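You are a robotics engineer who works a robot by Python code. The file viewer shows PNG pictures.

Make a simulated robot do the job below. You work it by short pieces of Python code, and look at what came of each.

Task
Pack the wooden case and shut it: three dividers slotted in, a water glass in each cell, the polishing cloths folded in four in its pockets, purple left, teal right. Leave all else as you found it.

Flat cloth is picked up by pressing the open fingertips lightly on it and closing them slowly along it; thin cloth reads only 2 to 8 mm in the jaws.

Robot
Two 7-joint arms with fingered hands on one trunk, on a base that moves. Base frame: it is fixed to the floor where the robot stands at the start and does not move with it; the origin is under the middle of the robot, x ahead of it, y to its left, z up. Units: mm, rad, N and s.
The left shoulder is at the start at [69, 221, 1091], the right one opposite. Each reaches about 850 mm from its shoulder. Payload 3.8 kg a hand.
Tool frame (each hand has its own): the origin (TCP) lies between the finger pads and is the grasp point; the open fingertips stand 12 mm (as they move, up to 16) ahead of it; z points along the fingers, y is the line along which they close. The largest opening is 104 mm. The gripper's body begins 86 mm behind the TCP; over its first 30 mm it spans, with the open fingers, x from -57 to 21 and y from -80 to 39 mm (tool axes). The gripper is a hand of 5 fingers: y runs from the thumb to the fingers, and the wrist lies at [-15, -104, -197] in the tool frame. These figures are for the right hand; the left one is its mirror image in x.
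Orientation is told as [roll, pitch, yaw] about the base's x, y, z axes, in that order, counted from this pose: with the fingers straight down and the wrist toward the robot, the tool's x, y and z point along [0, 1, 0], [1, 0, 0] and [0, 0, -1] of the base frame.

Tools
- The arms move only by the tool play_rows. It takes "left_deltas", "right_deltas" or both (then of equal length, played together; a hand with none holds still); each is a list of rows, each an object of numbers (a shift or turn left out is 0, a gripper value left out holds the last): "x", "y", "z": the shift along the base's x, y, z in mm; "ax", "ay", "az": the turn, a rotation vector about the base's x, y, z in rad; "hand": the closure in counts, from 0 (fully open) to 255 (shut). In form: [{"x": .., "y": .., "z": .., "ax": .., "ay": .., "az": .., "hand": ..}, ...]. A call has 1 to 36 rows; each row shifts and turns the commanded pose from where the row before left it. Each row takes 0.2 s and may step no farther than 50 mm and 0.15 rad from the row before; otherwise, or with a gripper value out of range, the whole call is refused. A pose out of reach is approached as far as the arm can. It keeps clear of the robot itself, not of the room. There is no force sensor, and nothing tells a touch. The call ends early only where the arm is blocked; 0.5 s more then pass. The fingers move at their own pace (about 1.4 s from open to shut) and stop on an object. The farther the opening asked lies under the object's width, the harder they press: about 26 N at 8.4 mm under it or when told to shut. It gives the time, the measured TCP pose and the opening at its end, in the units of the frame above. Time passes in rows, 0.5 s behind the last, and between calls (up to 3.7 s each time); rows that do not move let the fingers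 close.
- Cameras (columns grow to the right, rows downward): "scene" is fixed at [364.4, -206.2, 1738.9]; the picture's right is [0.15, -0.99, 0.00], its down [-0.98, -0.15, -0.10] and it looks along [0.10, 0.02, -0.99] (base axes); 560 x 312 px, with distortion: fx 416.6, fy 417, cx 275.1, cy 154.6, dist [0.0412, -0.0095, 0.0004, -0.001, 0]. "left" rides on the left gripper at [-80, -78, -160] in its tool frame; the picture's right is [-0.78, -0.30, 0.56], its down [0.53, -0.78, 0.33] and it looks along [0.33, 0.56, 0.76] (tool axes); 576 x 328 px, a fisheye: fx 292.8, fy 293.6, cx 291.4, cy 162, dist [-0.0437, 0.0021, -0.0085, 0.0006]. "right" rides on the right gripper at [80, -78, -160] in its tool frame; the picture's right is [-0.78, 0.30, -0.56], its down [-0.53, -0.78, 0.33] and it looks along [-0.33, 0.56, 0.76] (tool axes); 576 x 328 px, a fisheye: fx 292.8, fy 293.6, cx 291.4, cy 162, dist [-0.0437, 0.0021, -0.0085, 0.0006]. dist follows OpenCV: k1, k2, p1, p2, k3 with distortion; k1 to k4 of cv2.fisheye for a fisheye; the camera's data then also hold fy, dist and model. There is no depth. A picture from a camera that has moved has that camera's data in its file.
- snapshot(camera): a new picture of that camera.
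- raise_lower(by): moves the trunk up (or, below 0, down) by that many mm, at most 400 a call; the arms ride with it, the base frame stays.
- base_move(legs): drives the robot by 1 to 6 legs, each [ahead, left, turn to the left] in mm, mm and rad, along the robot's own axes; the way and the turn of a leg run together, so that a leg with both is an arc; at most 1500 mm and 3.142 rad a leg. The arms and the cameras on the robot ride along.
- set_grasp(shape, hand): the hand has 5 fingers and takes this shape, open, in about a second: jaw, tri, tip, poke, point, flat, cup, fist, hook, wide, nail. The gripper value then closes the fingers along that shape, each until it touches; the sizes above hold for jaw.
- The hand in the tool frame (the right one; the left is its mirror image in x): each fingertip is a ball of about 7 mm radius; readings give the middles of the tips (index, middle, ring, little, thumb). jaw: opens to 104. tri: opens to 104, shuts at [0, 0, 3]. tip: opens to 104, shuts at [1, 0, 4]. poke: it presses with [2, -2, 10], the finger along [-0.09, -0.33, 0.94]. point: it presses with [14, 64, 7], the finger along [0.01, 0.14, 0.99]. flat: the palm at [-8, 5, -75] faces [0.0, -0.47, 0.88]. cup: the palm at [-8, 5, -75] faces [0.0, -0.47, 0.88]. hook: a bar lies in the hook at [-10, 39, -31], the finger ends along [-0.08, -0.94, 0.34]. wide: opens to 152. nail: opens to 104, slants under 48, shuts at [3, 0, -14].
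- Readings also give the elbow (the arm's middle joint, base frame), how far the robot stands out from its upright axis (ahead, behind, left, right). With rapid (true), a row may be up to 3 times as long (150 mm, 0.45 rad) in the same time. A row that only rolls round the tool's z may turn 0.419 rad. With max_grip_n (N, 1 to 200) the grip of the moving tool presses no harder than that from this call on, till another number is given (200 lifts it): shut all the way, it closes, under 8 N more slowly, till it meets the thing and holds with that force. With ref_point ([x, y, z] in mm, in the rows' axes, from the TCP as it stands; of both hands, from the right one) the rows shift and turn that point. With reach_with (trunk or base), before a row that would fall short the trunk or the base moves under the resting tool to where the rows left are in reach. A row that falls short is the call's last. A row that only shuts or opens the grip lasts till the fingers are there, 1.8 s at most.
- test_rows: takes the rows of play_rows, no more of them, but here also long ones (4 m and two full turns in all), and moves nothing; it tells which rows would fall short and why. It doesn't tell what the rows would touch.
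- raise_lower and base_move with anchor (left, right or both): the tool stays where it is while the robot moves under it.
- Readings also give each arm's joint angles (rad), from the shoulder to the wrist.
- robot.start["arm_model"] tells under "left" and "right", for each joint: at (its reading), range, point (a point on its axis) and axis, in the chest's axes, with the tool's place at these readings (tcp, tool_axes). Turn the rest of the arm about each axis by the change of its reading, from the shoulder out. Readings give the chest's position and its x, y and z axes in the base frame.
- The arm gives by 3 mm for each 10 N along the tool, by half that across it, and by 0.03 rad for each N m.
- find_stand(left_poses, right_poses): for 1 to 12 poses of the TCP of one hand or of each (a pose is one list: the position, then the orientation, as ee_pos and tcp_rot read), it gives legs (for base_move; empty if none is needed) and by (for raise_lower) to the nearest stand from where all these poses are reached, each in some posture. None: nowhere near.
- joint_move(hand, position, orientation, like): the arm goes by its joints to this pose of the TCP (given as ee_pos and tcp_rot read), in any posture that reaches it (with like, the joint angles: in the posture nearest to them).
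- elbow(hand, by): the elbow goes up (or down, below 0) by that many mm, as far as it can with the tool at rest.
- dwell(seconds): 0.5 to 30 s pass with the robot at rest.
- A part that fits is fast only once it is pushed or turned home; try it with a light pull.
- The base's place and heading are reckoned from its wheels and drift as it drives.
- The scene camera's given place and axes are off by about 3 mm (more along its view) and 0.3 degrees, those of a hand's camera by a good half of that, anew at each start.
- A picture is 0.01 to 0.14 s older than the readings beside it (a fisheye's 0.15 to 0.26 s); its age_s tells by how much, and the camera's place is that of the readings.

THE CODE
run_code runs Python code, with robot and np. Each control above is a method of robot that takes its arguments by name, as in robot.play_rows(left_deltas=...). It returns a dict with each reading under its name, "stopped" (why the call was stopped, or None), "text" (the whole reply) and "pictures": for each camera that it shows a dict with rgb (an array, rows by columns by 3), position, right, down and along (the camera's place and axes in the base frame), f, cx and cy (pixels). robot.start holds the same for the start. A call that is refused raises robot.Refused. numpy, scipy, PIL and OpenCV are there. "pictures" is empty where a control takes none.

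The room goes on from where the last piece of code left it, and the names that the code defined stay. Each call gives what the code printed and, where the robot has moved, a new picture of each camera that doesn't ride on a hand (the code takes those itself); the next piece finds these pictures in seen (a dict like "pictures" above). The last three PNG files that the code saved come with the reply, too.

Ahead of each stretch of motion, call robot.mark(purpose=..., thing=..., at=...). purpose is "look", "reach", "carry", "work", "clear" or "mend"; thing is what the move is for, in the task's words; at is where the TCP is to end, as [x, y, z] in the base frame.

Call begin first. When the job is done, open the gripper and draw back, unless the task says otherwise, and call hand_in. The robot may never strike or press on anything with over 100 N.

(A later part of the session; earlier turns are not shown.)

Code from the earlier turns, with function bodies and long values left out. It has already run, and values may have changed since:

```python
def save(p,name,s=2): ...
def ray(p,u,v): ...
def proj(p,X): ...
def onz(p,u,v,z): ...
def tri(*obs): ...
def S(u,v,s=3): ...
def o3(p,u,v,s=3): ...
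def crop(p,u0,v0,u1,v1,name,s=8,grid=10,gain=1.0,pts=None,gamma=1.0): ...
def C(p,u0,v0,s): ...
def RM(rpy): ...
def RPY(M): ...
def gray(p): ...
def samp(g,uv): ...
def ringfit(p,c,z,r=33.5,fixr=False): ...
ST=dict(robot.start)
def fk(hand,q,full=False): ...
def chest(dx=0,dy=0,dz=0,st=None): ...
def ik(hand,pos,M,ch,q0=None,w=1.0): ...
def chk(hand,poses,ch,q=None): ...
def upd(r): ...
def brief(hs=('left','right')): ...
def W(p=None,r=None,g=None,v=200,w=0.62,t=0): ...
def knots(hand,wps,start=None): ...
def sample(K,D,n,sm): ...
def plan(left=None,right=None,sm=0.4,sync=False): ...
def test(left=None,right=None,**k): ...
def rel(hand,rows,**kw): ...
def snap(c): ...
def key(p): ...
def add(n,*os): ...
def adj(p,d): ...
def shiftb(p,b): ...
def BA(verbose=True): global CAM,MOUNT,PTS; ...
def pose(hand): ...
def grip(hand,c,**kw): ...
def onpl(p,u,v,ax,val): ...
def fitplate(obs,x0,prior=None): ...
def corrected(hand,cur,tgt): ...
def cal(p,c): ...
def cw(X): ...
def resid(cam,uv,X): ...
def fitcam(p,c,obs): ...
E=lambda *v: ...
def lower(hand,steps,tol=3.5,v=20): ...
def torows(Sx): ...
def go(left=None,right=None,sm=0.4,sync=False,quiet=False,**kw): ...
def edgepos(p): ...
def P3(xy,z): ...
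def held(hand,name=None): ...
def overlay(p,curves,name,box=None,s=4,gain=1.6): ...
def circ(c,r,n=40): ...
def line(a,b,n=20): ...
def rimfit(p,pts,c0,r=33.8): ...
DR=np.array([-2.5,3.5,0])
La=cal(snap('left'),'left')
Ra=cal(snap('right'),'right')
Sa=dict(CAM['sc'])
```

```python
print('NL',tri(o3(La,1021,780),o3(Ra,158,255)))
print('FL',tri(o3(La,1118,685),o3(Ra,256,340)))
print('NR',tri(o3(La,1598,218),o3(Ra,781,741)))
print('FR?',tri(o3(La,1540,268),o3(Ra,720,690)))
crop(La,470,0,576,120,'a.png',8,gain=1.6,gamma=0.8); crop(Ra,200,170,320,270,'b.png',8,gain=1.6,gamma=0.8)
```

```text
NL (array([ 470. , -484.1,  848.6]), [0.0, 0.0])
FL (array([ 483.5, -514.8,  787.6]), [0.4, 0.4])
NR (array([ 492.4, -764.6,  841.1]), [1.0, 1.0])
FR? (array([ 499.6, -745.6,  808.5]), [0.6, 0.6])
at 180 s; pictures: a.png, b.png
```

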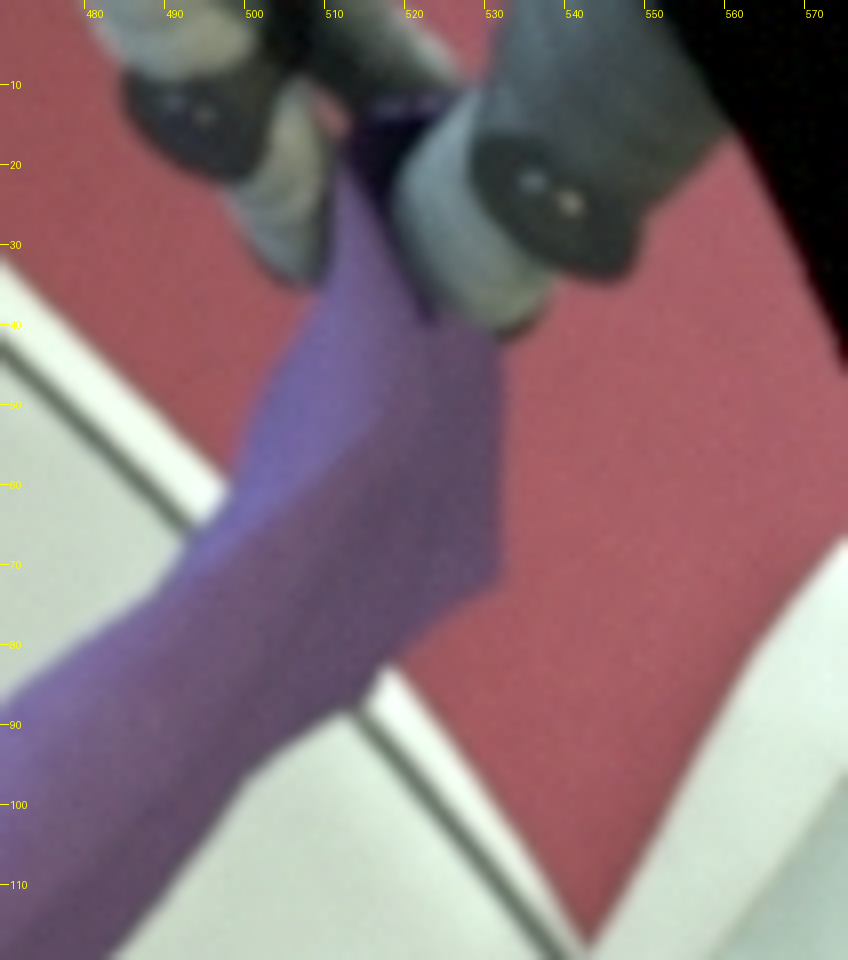

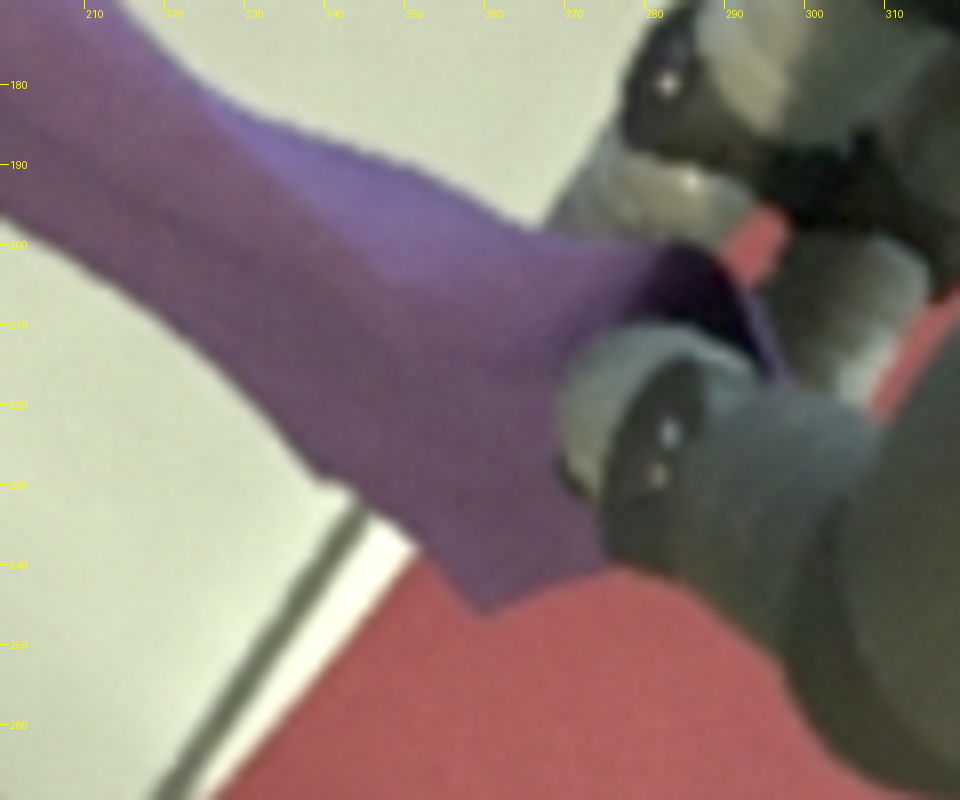

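```python
robot.mark(purpose='work',thing='purple cloth',at=[530,-493,884])
go(left=[W([510,-495,945],v=70),W([542,-493,905],v=70),W([532,-493,885],v=60),W(t=0.4)],
   right=[W([505,-702,945],v=70),W([535,-700,912],v=70),W([526,-700,899],v=60),W(t=0.4)],sync=True)
La=cal(snap('left'),'left'); Ra=cal(snap('right'),'right'); Sa=dict(CAM['sc']); Sa['rgb']=snap('scene')['rgb']
crop(La,0,0,576,328,'a.png',3,gain=1.8,gamma=0.8); crop(Ra,0,0,576,328,'b.png',3,gain=1.8,gamma=0.8); crop(Sa,390,70,560,215,'s.png',7,gain=1.6,gamma=0.8)
```

```text
left [532.1, -493.8, 883.7] [0.001, 0.199, -0.093] w 0.0 q [1.67, 0.58, -1.45, 2.18, 1.08, -1.63, 1.45] el [446.0, -144.0, 1067.3]
right [526.7, -699.3, 898.8] [-0.01, 0.201, 0.148] w 4.6 q [0.87, 1.1, -0.52, 2.41, 1.09, -1.69, 0.84] el [298.8, -978.2, 993.0]
t 182.9 stopped None chest [149.3, -504.0, 1098.4]
at 183 s; pictures: scene, a.png, b.png, s.png
```

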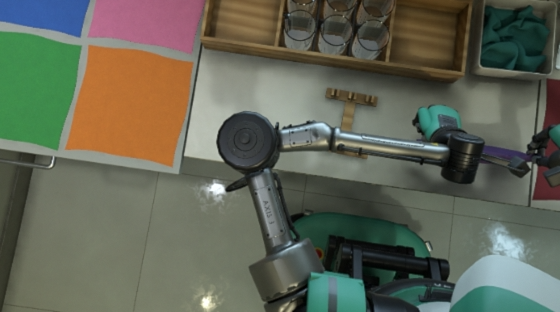

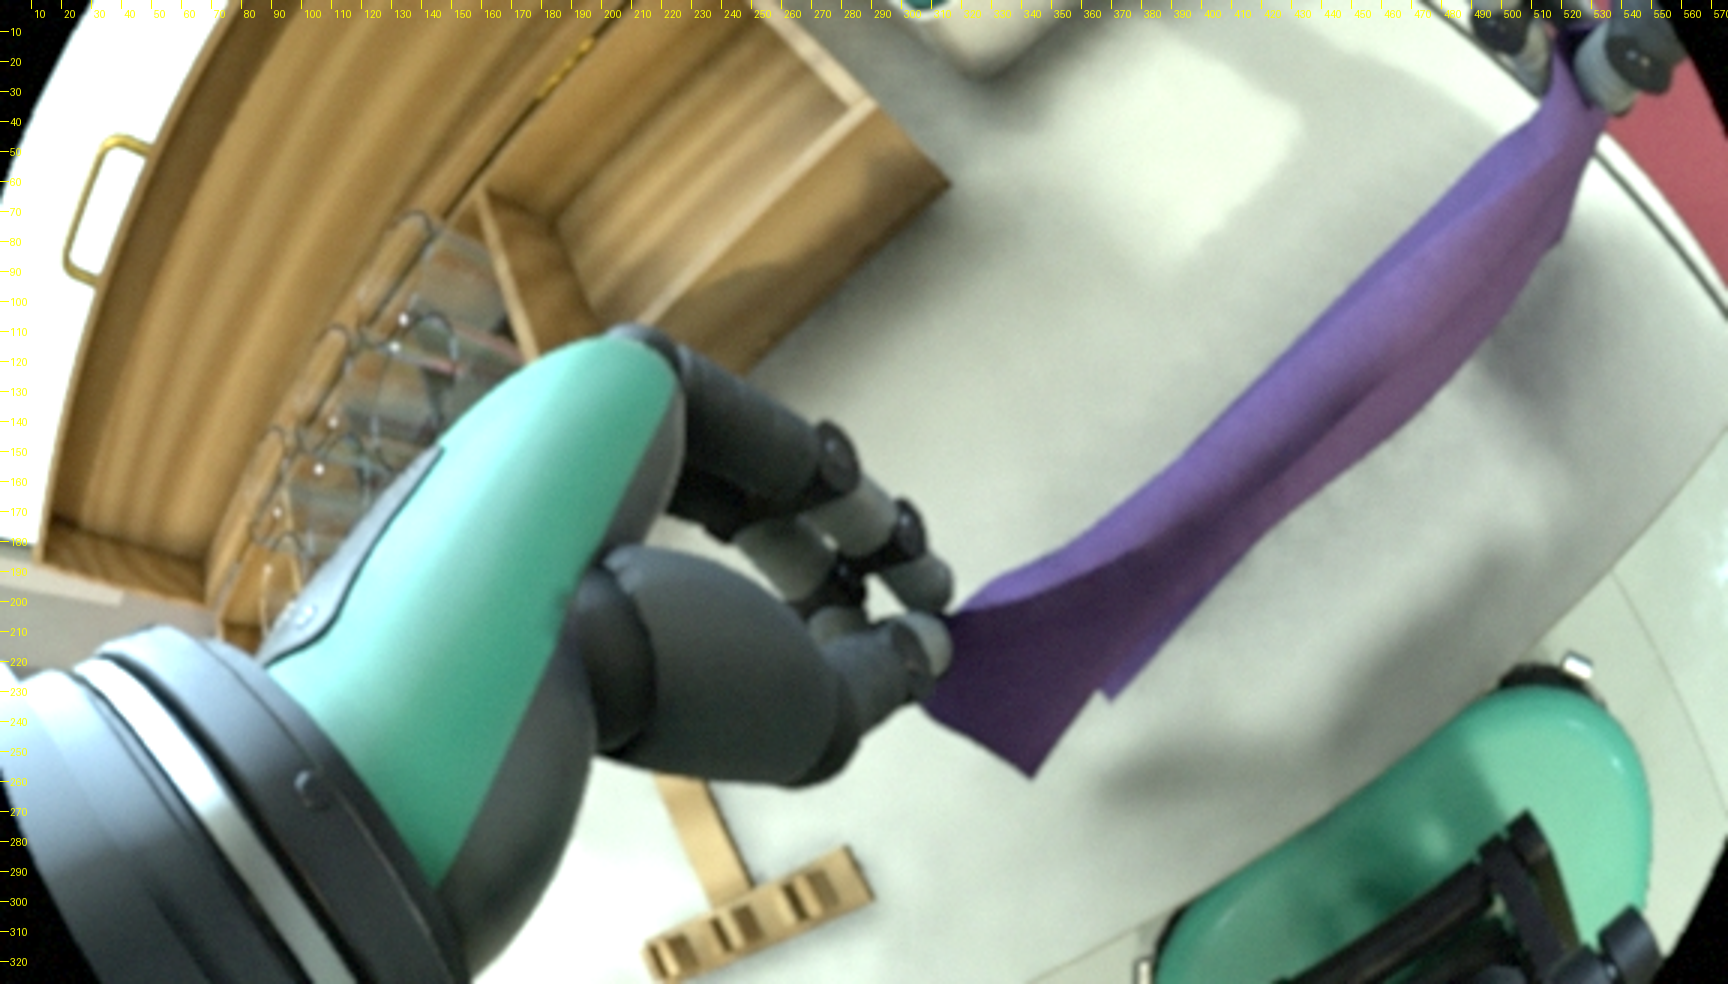

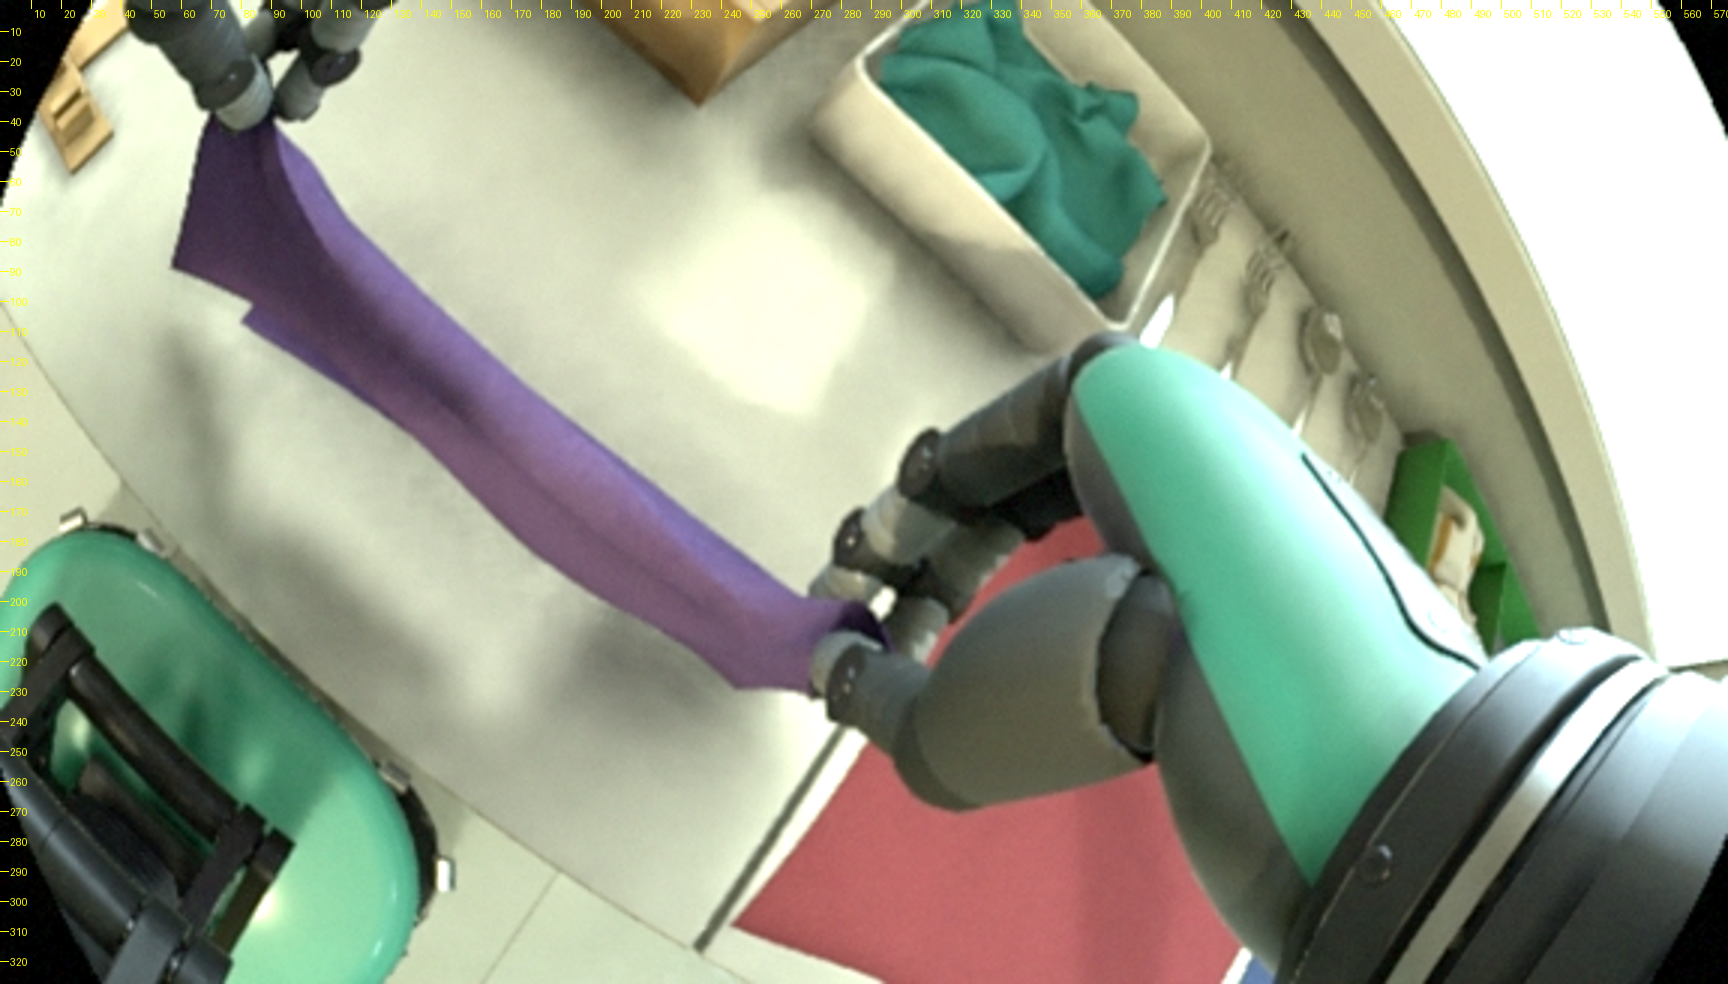

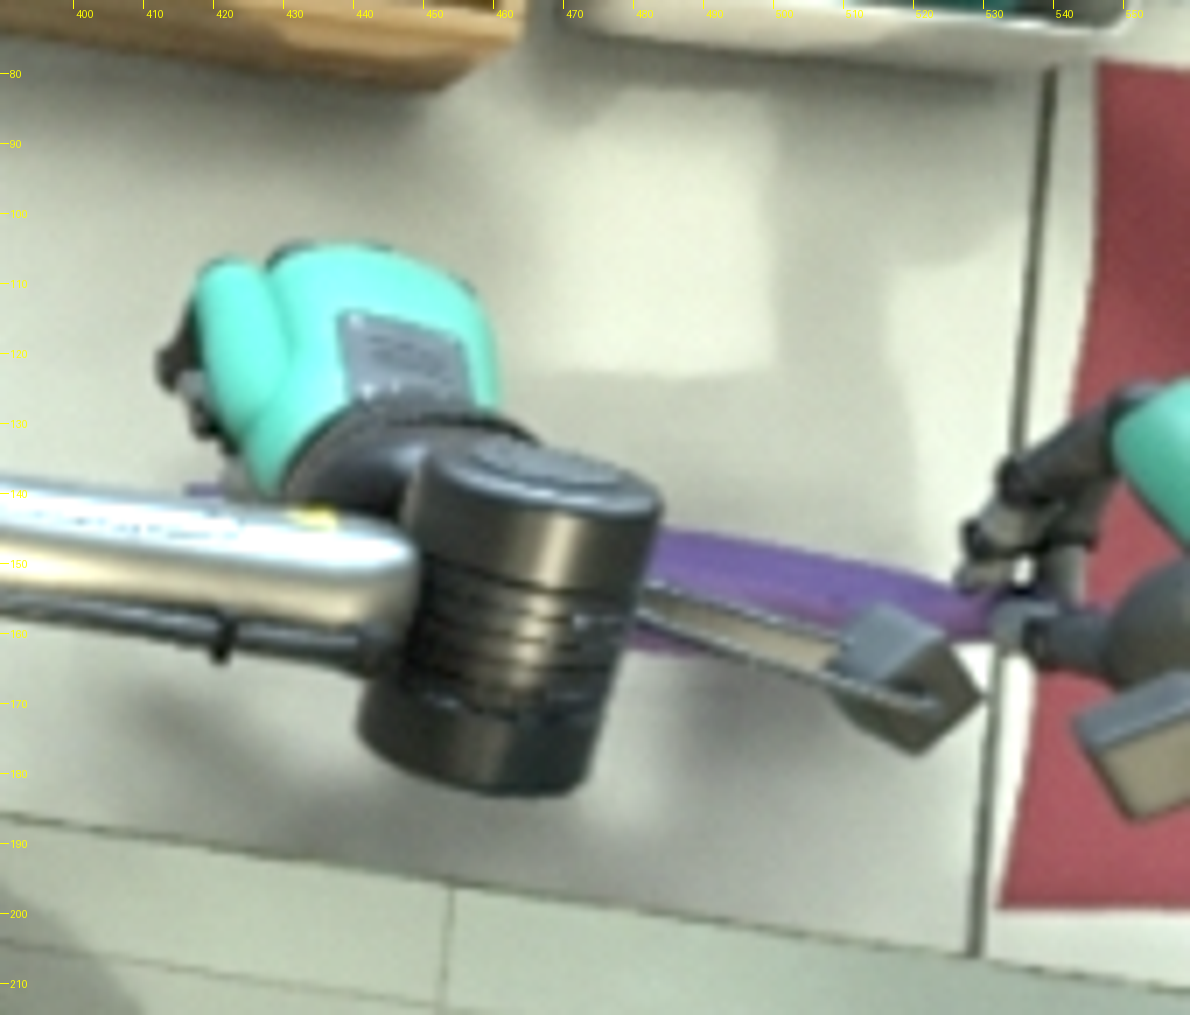

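```python
print('NL',tri(o3(La,1032,780),o3(Ra,172,267)))
print('FL',tri(o3(La,1112,702),o3(Ra,241,322)))
print('NR',tri(o3(La,1562,238),o3(Ra,737,689)))
print('mid N edge',onz(*o3(Ra,540,560),780), onz(*o3(Ra,420,440),780), onz(*o3(La,1400,430),780))
```

```text
NL (array([ 495.2, -469.9,  791. ]), [0.6, 0.6])
FL (array([ 502.5, -502.2,  779.8]), [0.3, 0.3])
NR (array([ 522.4, -717.7,  785.9]), [1.0, 1.0])
mid N edge [ 515.73520455 -638.43519424  780.        ] [ 518.5328554  -581.35128277  780.        ] [ 513.7646394  -626.75147611  780.        ]
at 183 s; pictures: none, as the robot has not moved
```

```python
robot.mark(purpose='work',thing='purple cloth',at=[590,-505,803])
go(left=[W([538,-501,862],v=70),W([592,-505,803],v=70),W(t=0.2)],
   right=[W([535,-707,876],v=70),W([610,-710,803],[0,0.2,0.1],v=70),W(t=0.2)],sync=True)
La=cal(snap('left'),'left'); Ra=cal(snap('right'),'right'); Sa=dict(CAM['sc']); Sa['rgb']=snap('scene')['rgb']
crop(La,0,0,576,328,'a.png',3,gain=1.8,gamma=0.8); crop(Ra,0,0,576,328,'b.png',3,gain=1.8,gamma=0.8); crop(Sa,390,70,560,215,'s.png',7,gain=1.6,gamma=0.8)
```

```text
left [593.5, -504.9, 802.7] [0.003, 0.201, -0.093] w 0.0 q [1.56, 0.51, -1.56, 1.92, 0.92, -1.44, 1.35] el [449.4, -164.9, 1031.2]
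right [609.2, -709.8, 801.6] [0.003, 0.204, 0.098] w 3.5 q [0.8, 0.95, -0.68, 2.07, 0.84, -1.48, 0.71] el [310.4, -948.3, 948.9]
t 186.0 stopped None chest [149.3, -503.9, 1098.8]
at 186 s; pictures: scene, a.png, b.png, s.png
```

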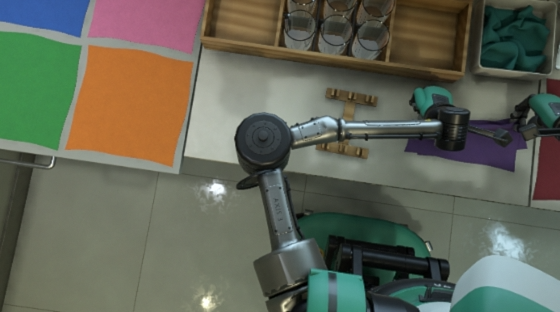

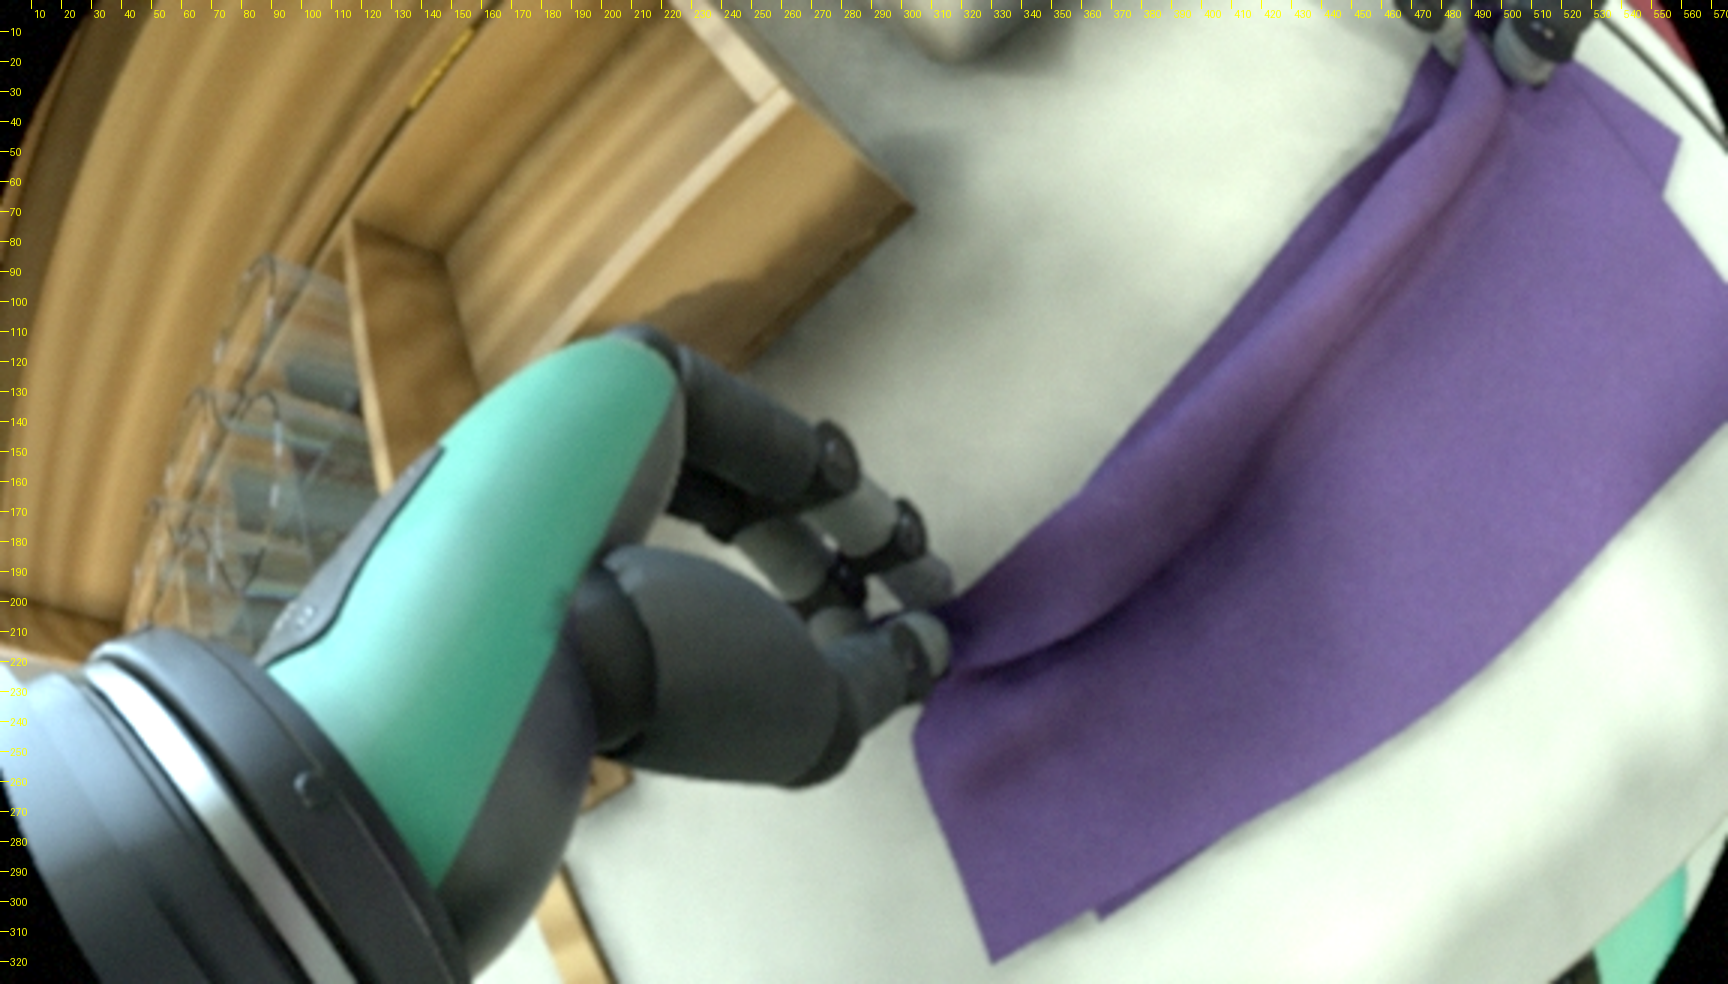

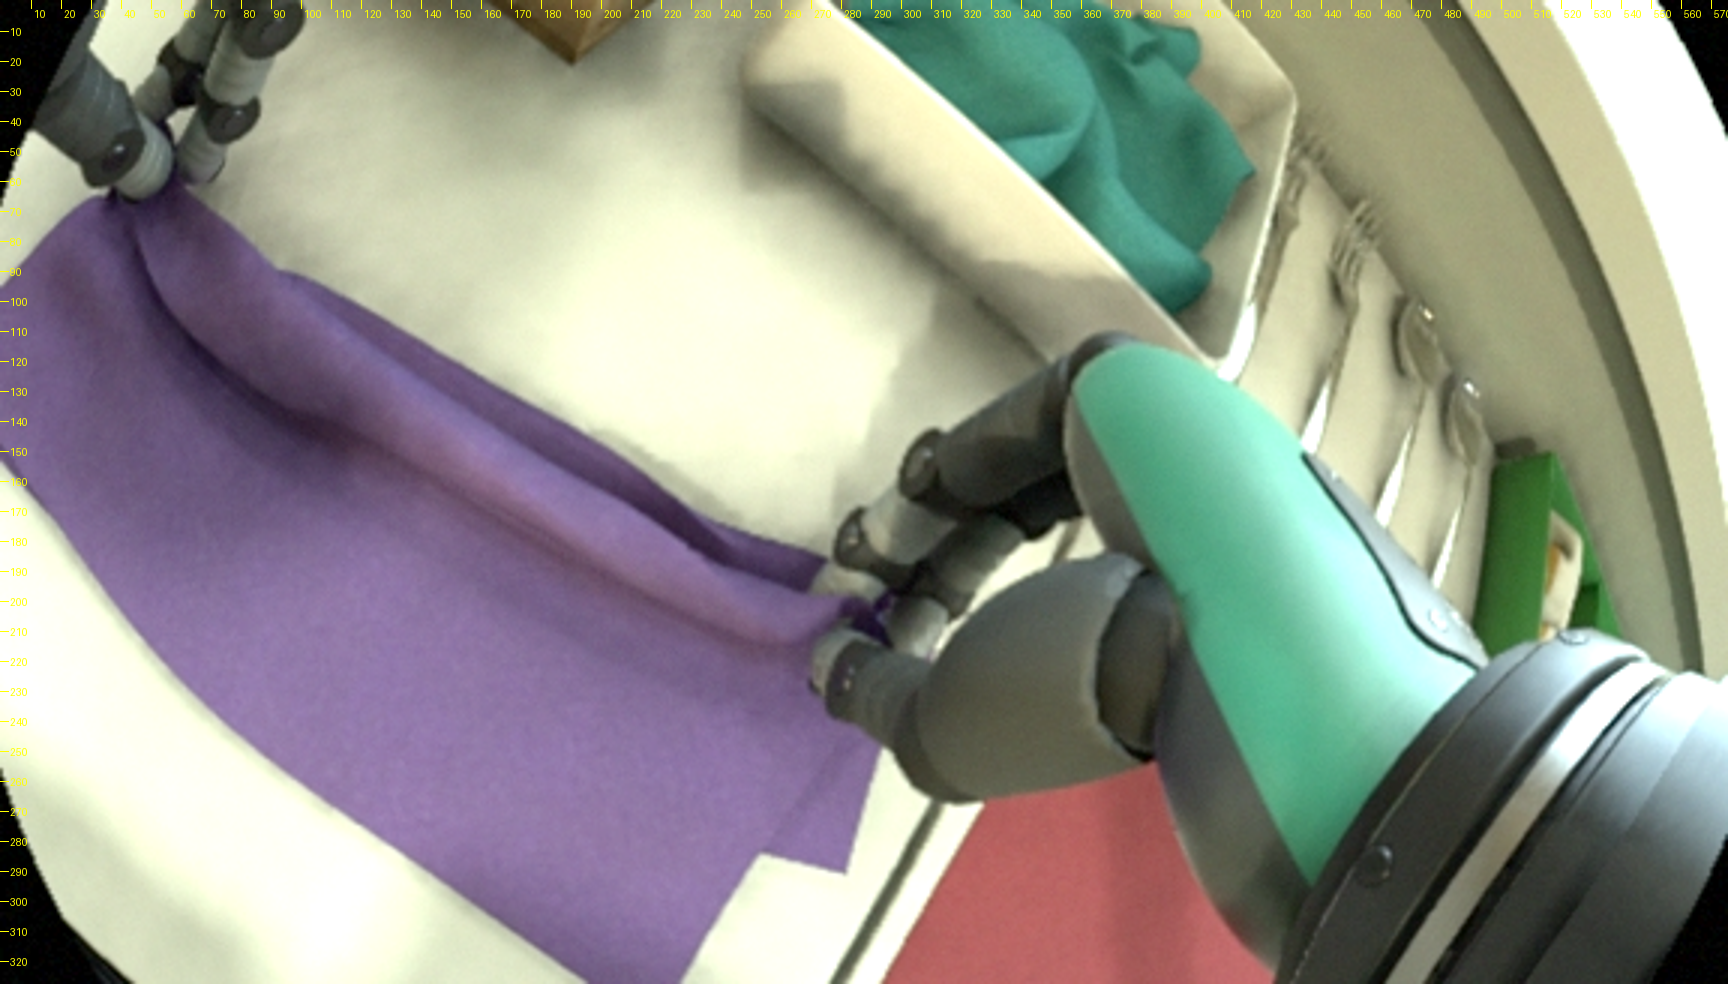

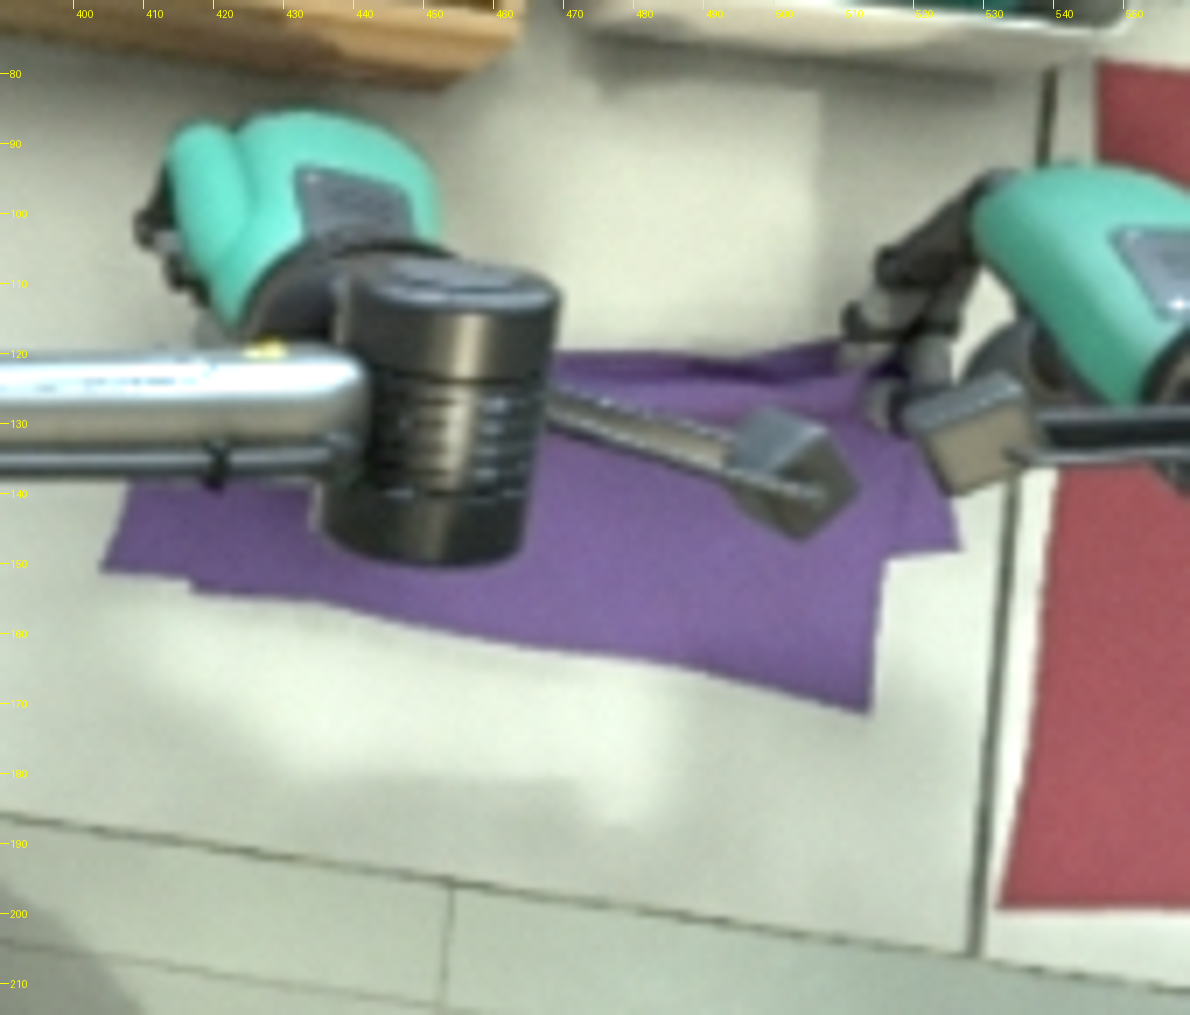

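```python
c=C(Sa,390,70,7)
for n,uv in dict(NL=(100,571),FL=(190,592),NR=(870,714),FR=(961,550),x=(887,560),b1=(560,352),b2=(750,355),b3=(835,343)).items(): print(n,(onz(*c(*uv),779)+DR).round(1))
print('FR',tri(o3(La,1680,138),o3(Ra,846,873)))
print('cross',tri(o3(La,1663,198),o3(Ra,760,853)))
print('NL',onz(*o3(La,992,964),780),'FL',onz(*o3(La,1100,921),778))
print('belly',[onz(*o3(Ra,*uv),783).round(0) for uv in [(280,270),(450,365),(640,462),(710,520),(825,560)]])
print('belly tip',tri(o3(La,1432,45),o3(Ra,825,560)))
crop(La,430,0,576,120,'a.png',7,gain=1.6,gamma=0.7); crop(Ra,180,150,330,310,'b.png',6,gain=1.6,gamma=0.7)
```

```text
NL [ 515.2 -473.2  779. ]
FL [ 512.7 -503.1  779. ]
NR [ 505.9 -723.   779. ]
FR [ 563.6 -746.6  779. ]
x [ 556.8 -723.7  779. ]
b1 [ 609.9 -613.   779. ]
b2 [ 617.9 -673.8  779. ]
b3 [ 625.9 -700.5  779. ]
FR (array([ 565.4, -751.3,  776.2]), [0.4, 0.4])
cross (array([ 558.8, -726. ,  779.3]), [0.2, 0.2])
NL [ 516.99730062 -474.66237017  780.        ] FL [ 514.00866968 -503.73778385  778.        ]
belly [array([ 598., -552.,  783.]), array([ 608., -601.,  783.]), array([ 619., -650.,  783.]), array([ 618., -671.,  783.]), array([ 628., -700.,  783.])]
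belly tip (array([ 623.8, -696.2,  794.5]), [0.2, 0.2])
at 186 s; pictures: a.png, b.png
```

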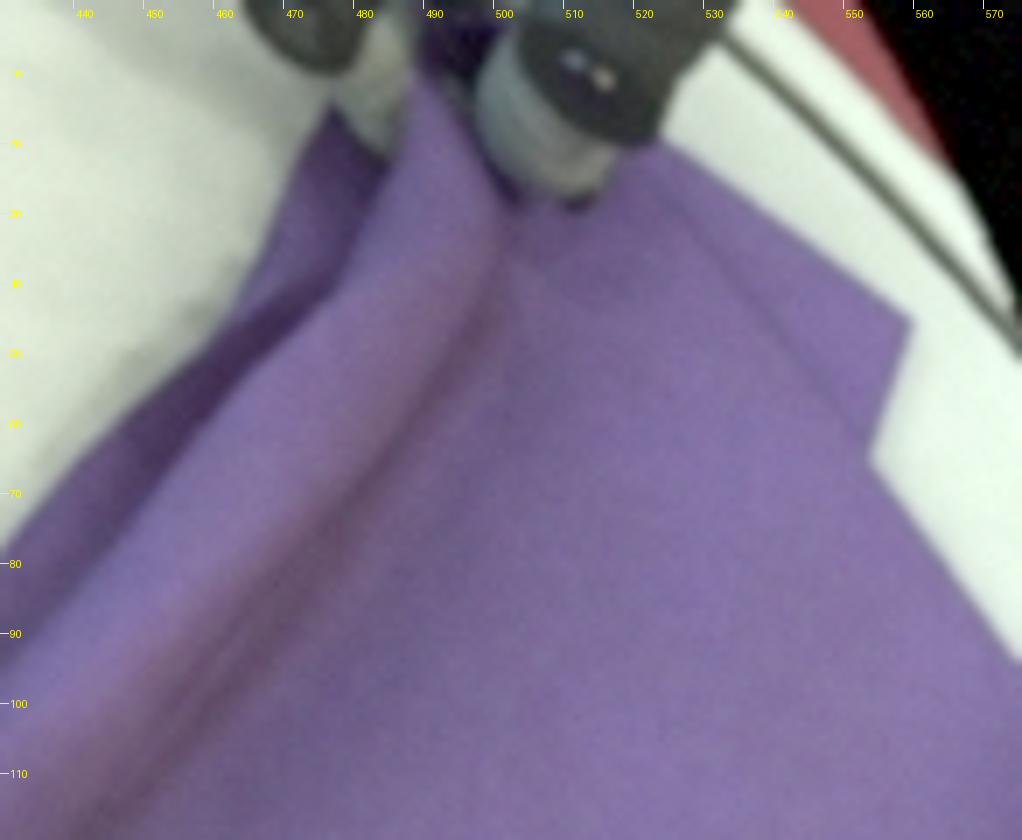

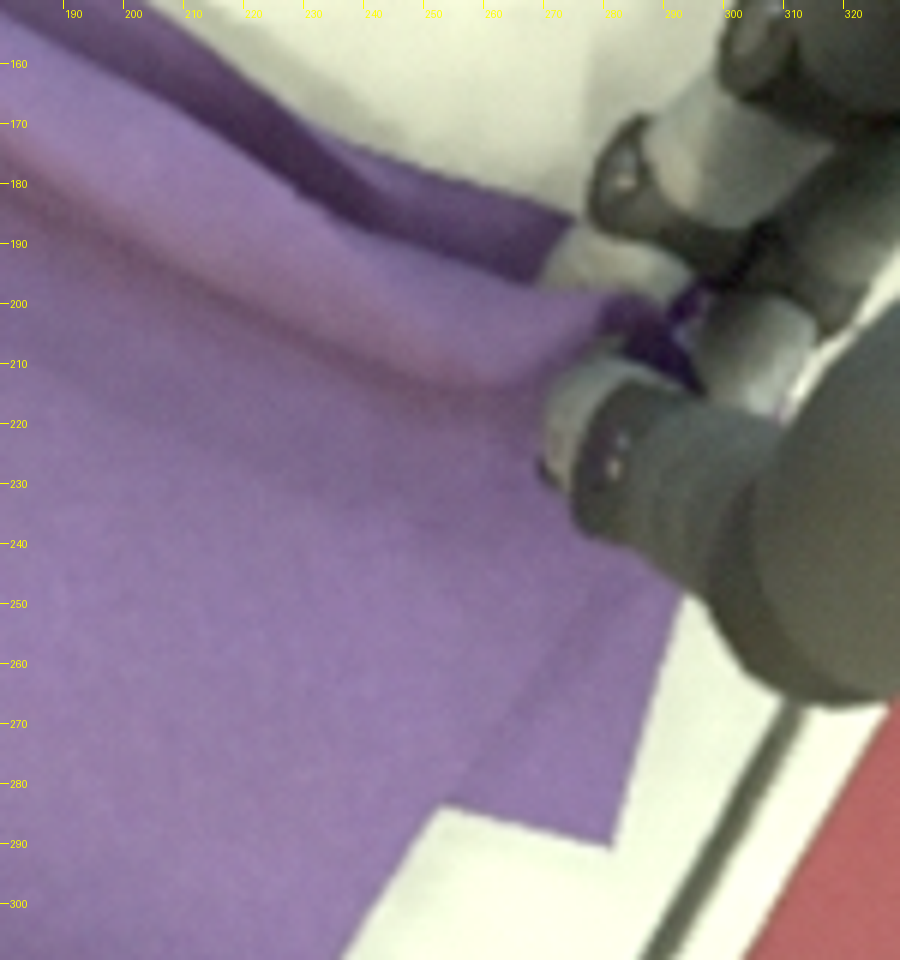

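```python
for z in (845,855): print([onz(*o3(Ra,*uv),z).round(0) for uv in [(830,0),(1020,165),(1215,357)]])
print('tub foot',[onz(*o3(Ra,*uv),776).round(0) for uv in [(760,115),(900,235),(1040,360)]])
robot.mark(purpose='work',thing='purple cloth',at=[660,-708,806])
go(left=[W([598,-505,808],[0,0.2,-0.03],v=40),W([606,-505,804],[0,0.2,0.03],v=40),W(t=0.2)],
   right=[W([632,-709,813],[0,0.12,0.17],v=50),W([660,-708,805],[0,0.05,0.25],v=50),W(t=0.2)],sync=True)
La=cal(snap('left'),'left'); Ra=cal(snap('right'),'right'); Sa=dict(CAM['sc']); Sa['rgb']=snap('scene')['rgb']
crop(La,0,0,576,328,'a.png',3,gain=1.8,gamma=0.8); crop(Ra,0,0,576,328,'b.png',3,gain=1.8,gamma=0.8); crop(Sa,390,70,560,215,'s.png',7,gain=1.6,gamma=0.8)
```

```text
[array([ 705., -613.,  845.]), array([ 707., -670.,  845.]), array([ 711., -739.,  845.])]
[array([ 694., -615.,  855.]), array([ 695., -667.,  855.]), array([ 699., -732.,  855.])]
tub foot [array([ 724., -614.,  776.]), array([ 724., -669.,  776.]), array([ 726., -728.,  776.])]
left [605.4, -502.7, 802.9] [0.002, 0.202, 0.029] w 0.0 q [1.57, 0.48, -1.57, 1.87, 0.93, -1.48, 1.44] el [454.8, -175.4, 1033.9]
right [659.6, -709.3, 806.4] [0.0, 0.049, 0.249] w 0.1 q [0.82, 0.92, -0.68, 1.97, 0.82, -1.27, 0.51] el [316.8, -946.0, 945.6]
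t 188.1 stopped None chest [148.8, -502.9, 1098.4]
at 188 s; pictures: scene, a.png, b.png, s.png
```

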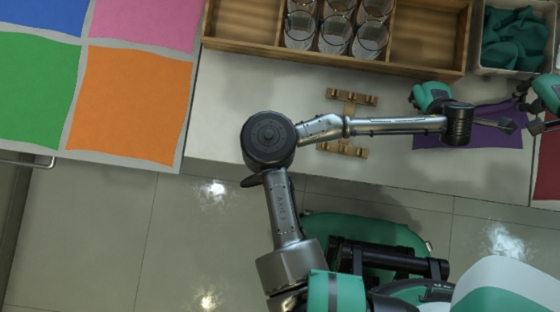

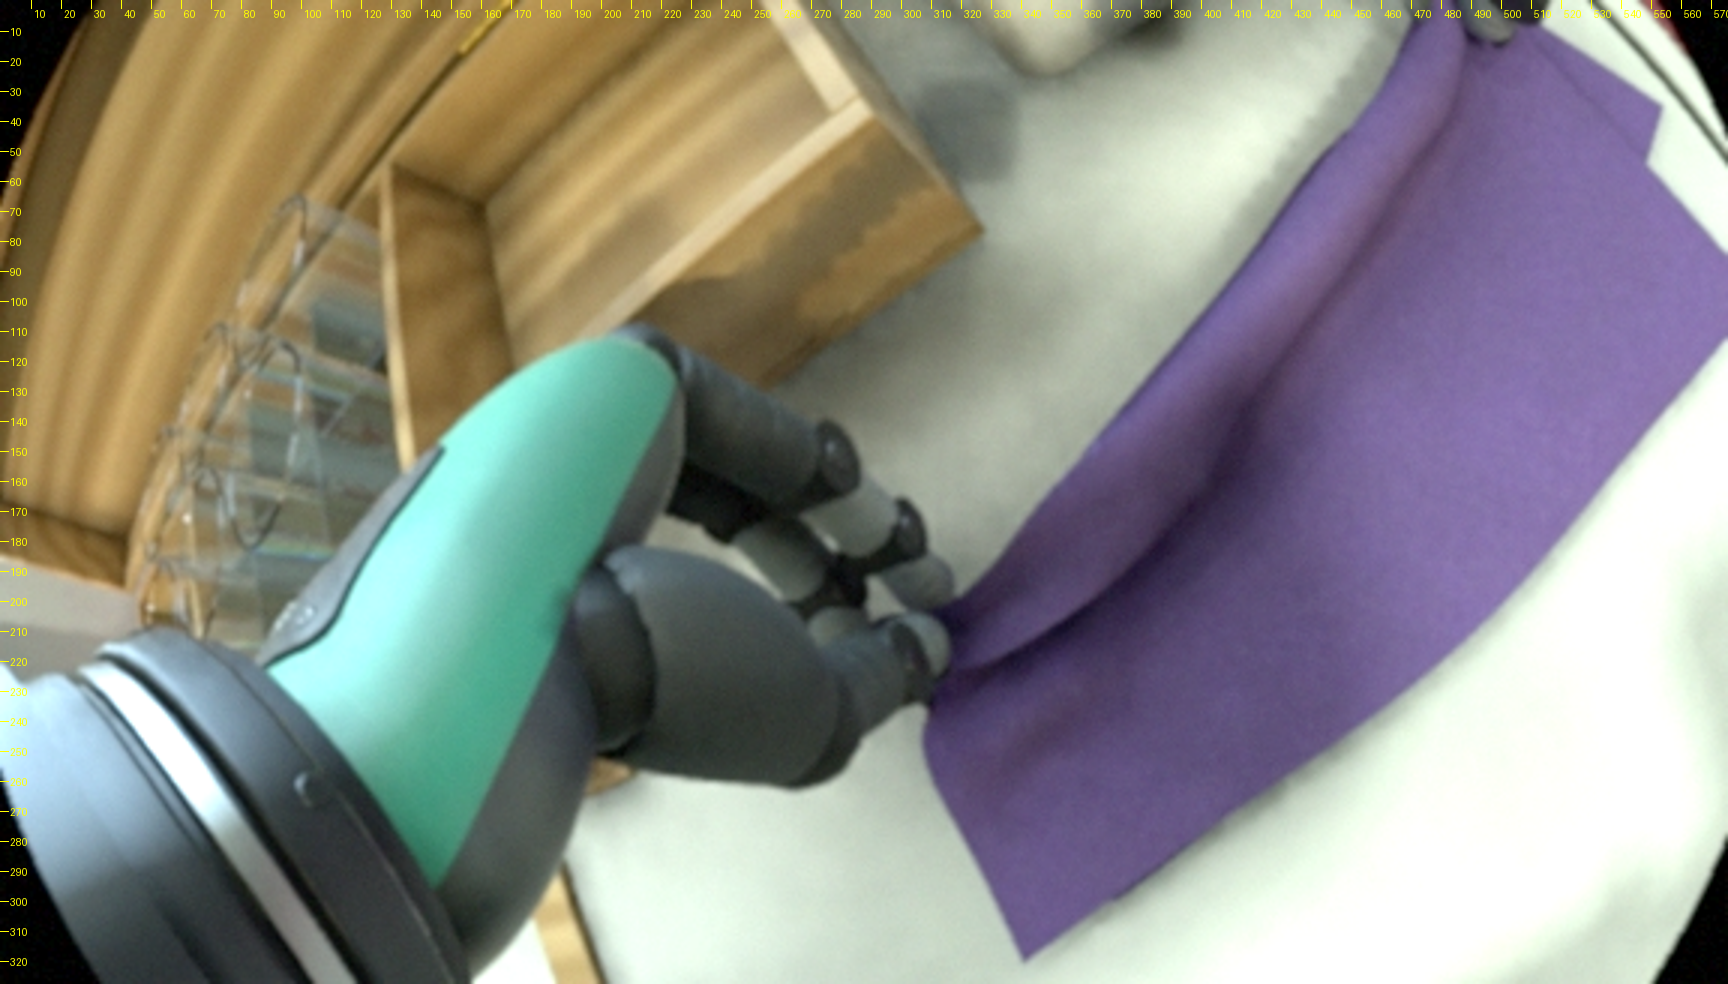

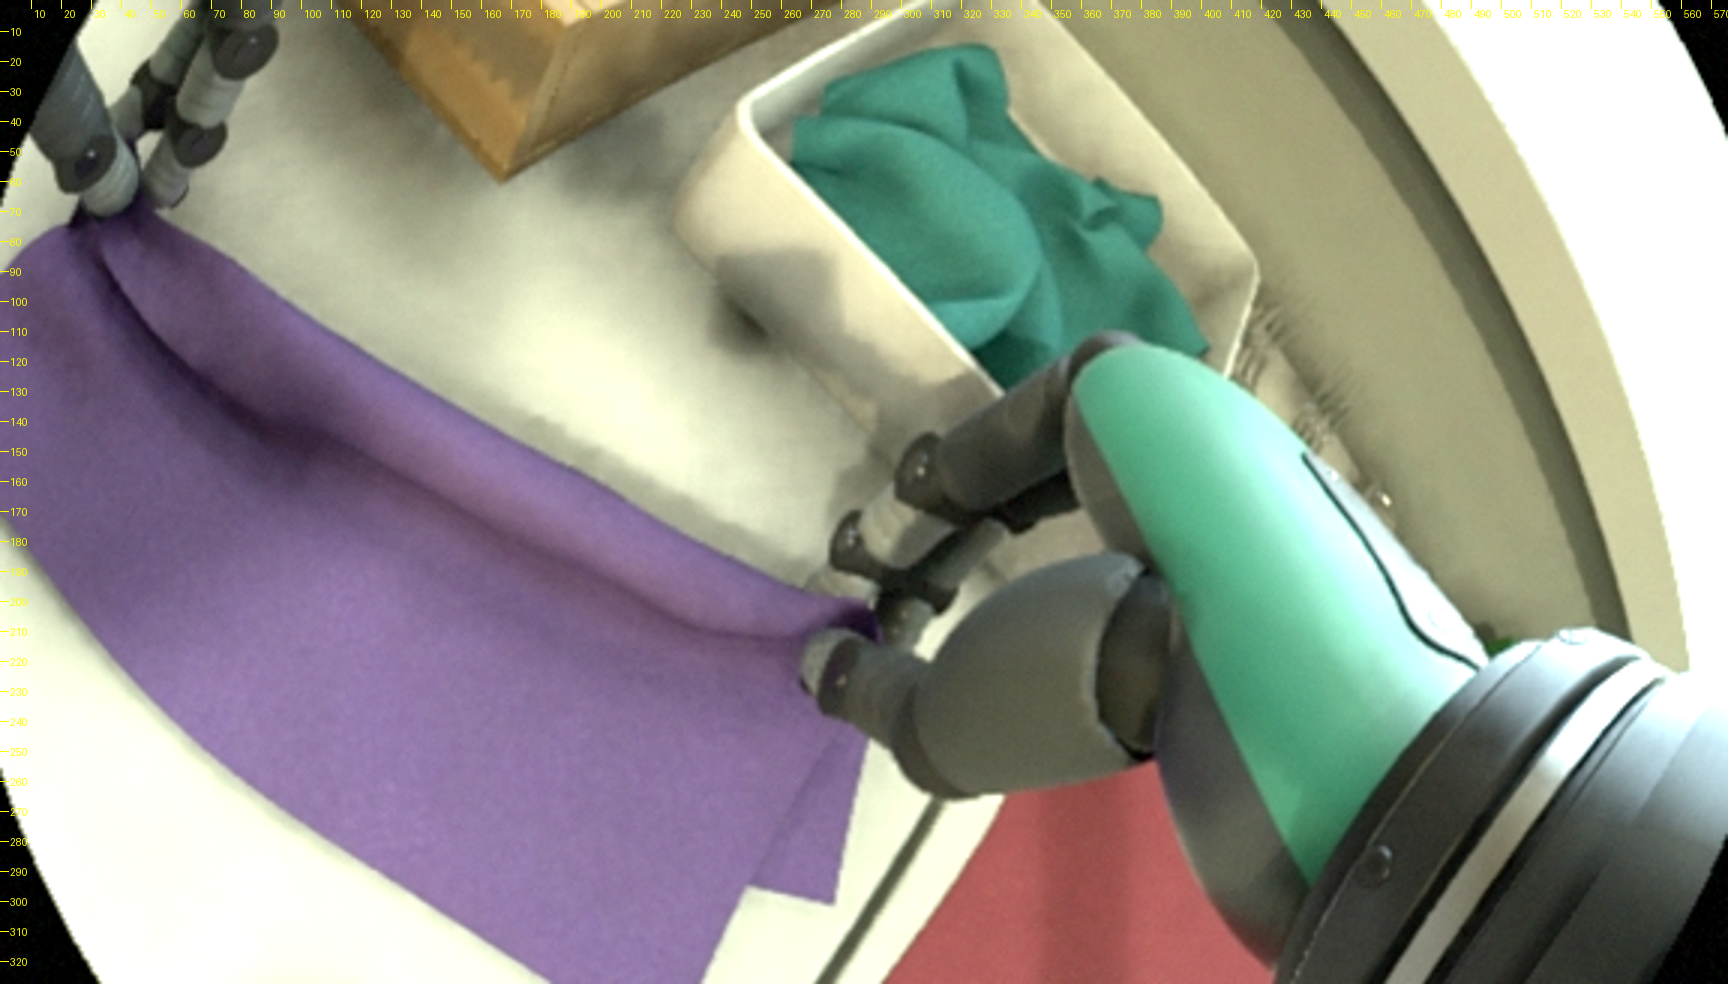

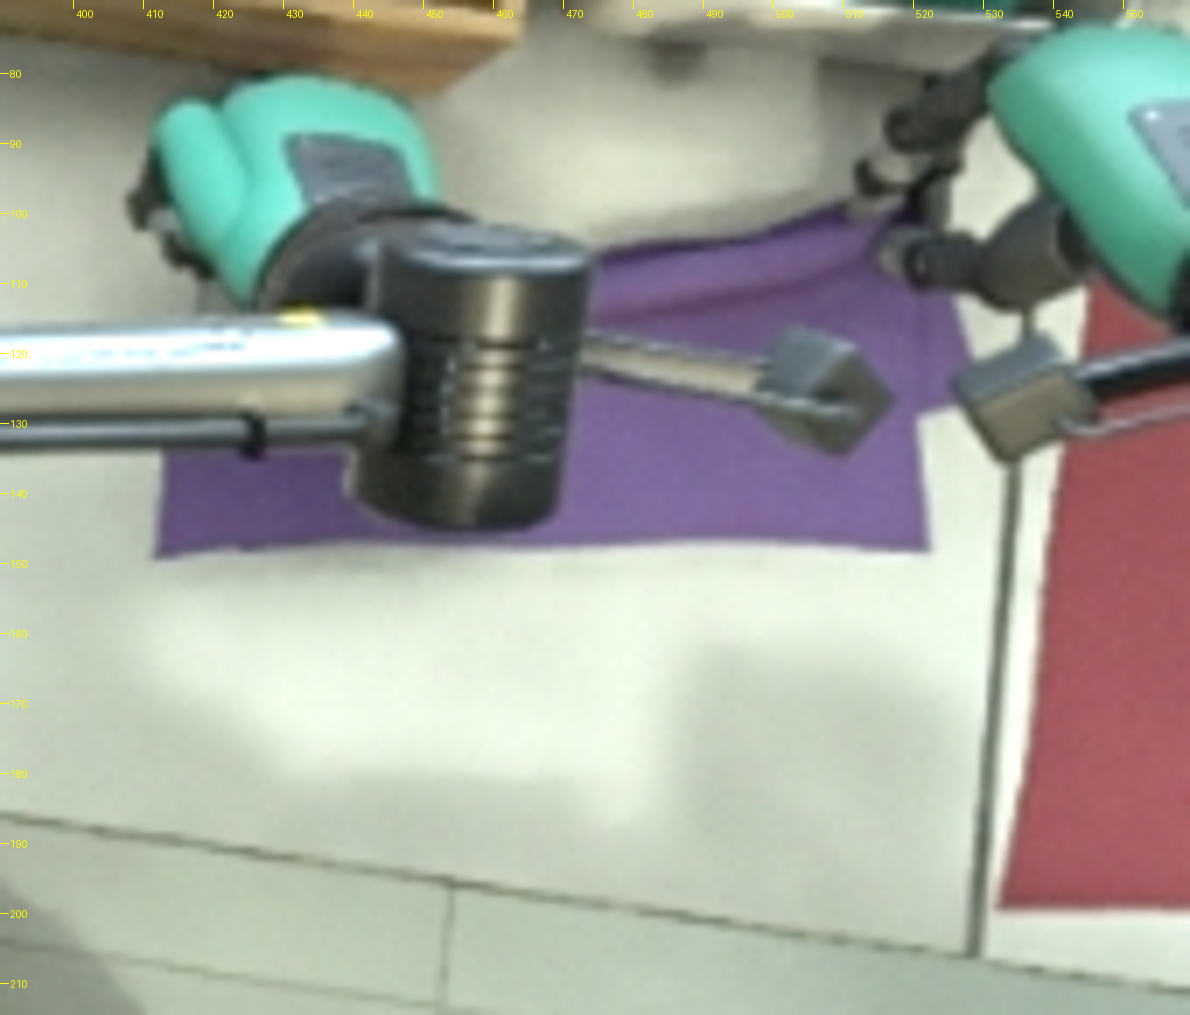

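```python
robot.mark(purpose='mend',thing='purple cloth',at=[603,-510,806])
go(left=[W([604,-508,808],[0,0.0,0.08],128,t=1.0),W(t=0.4)])
La=cal(snap('left'),'left'); Ra=cal(snap('right'),'right'); Sa=dict(CAM['sc']); Sa['rgb']=snap('scene')['rgb']
crop(La,200,0,576,328,'a.png',3,gain=1.8,gamma=0.8); crop(Ra,0,0,376,328,'b.png',3,gain=1.8,gamma=0.8); crop(Sa,390,70,560,215,'s.png',7,gain=1.6,gamma=0.8)
print(ST['right_width'],ST['right_fingertips'])
```

```text
left [603.7, -509.3, 807.1] [0.003, 0.003, 0.077] w 49.9 q [1.57, 0.46, -1.63, 1.98, 0.7, -1.54, 1.63] el [453.0, -178.7, 1031.0]
t 190.1 stopped None chest [148.8, -502.9, 1098.4]
0.1 [[8.8, 9.0, 3.5], [-7.3, 4.9, 3.0], [-25.8, -4.2, -64.7], [-36.9, -5.6, -71.0], [3.2, -6.1, 2.0]]
at 190 s; pictures: scene, a.png, b.png, s.png
```

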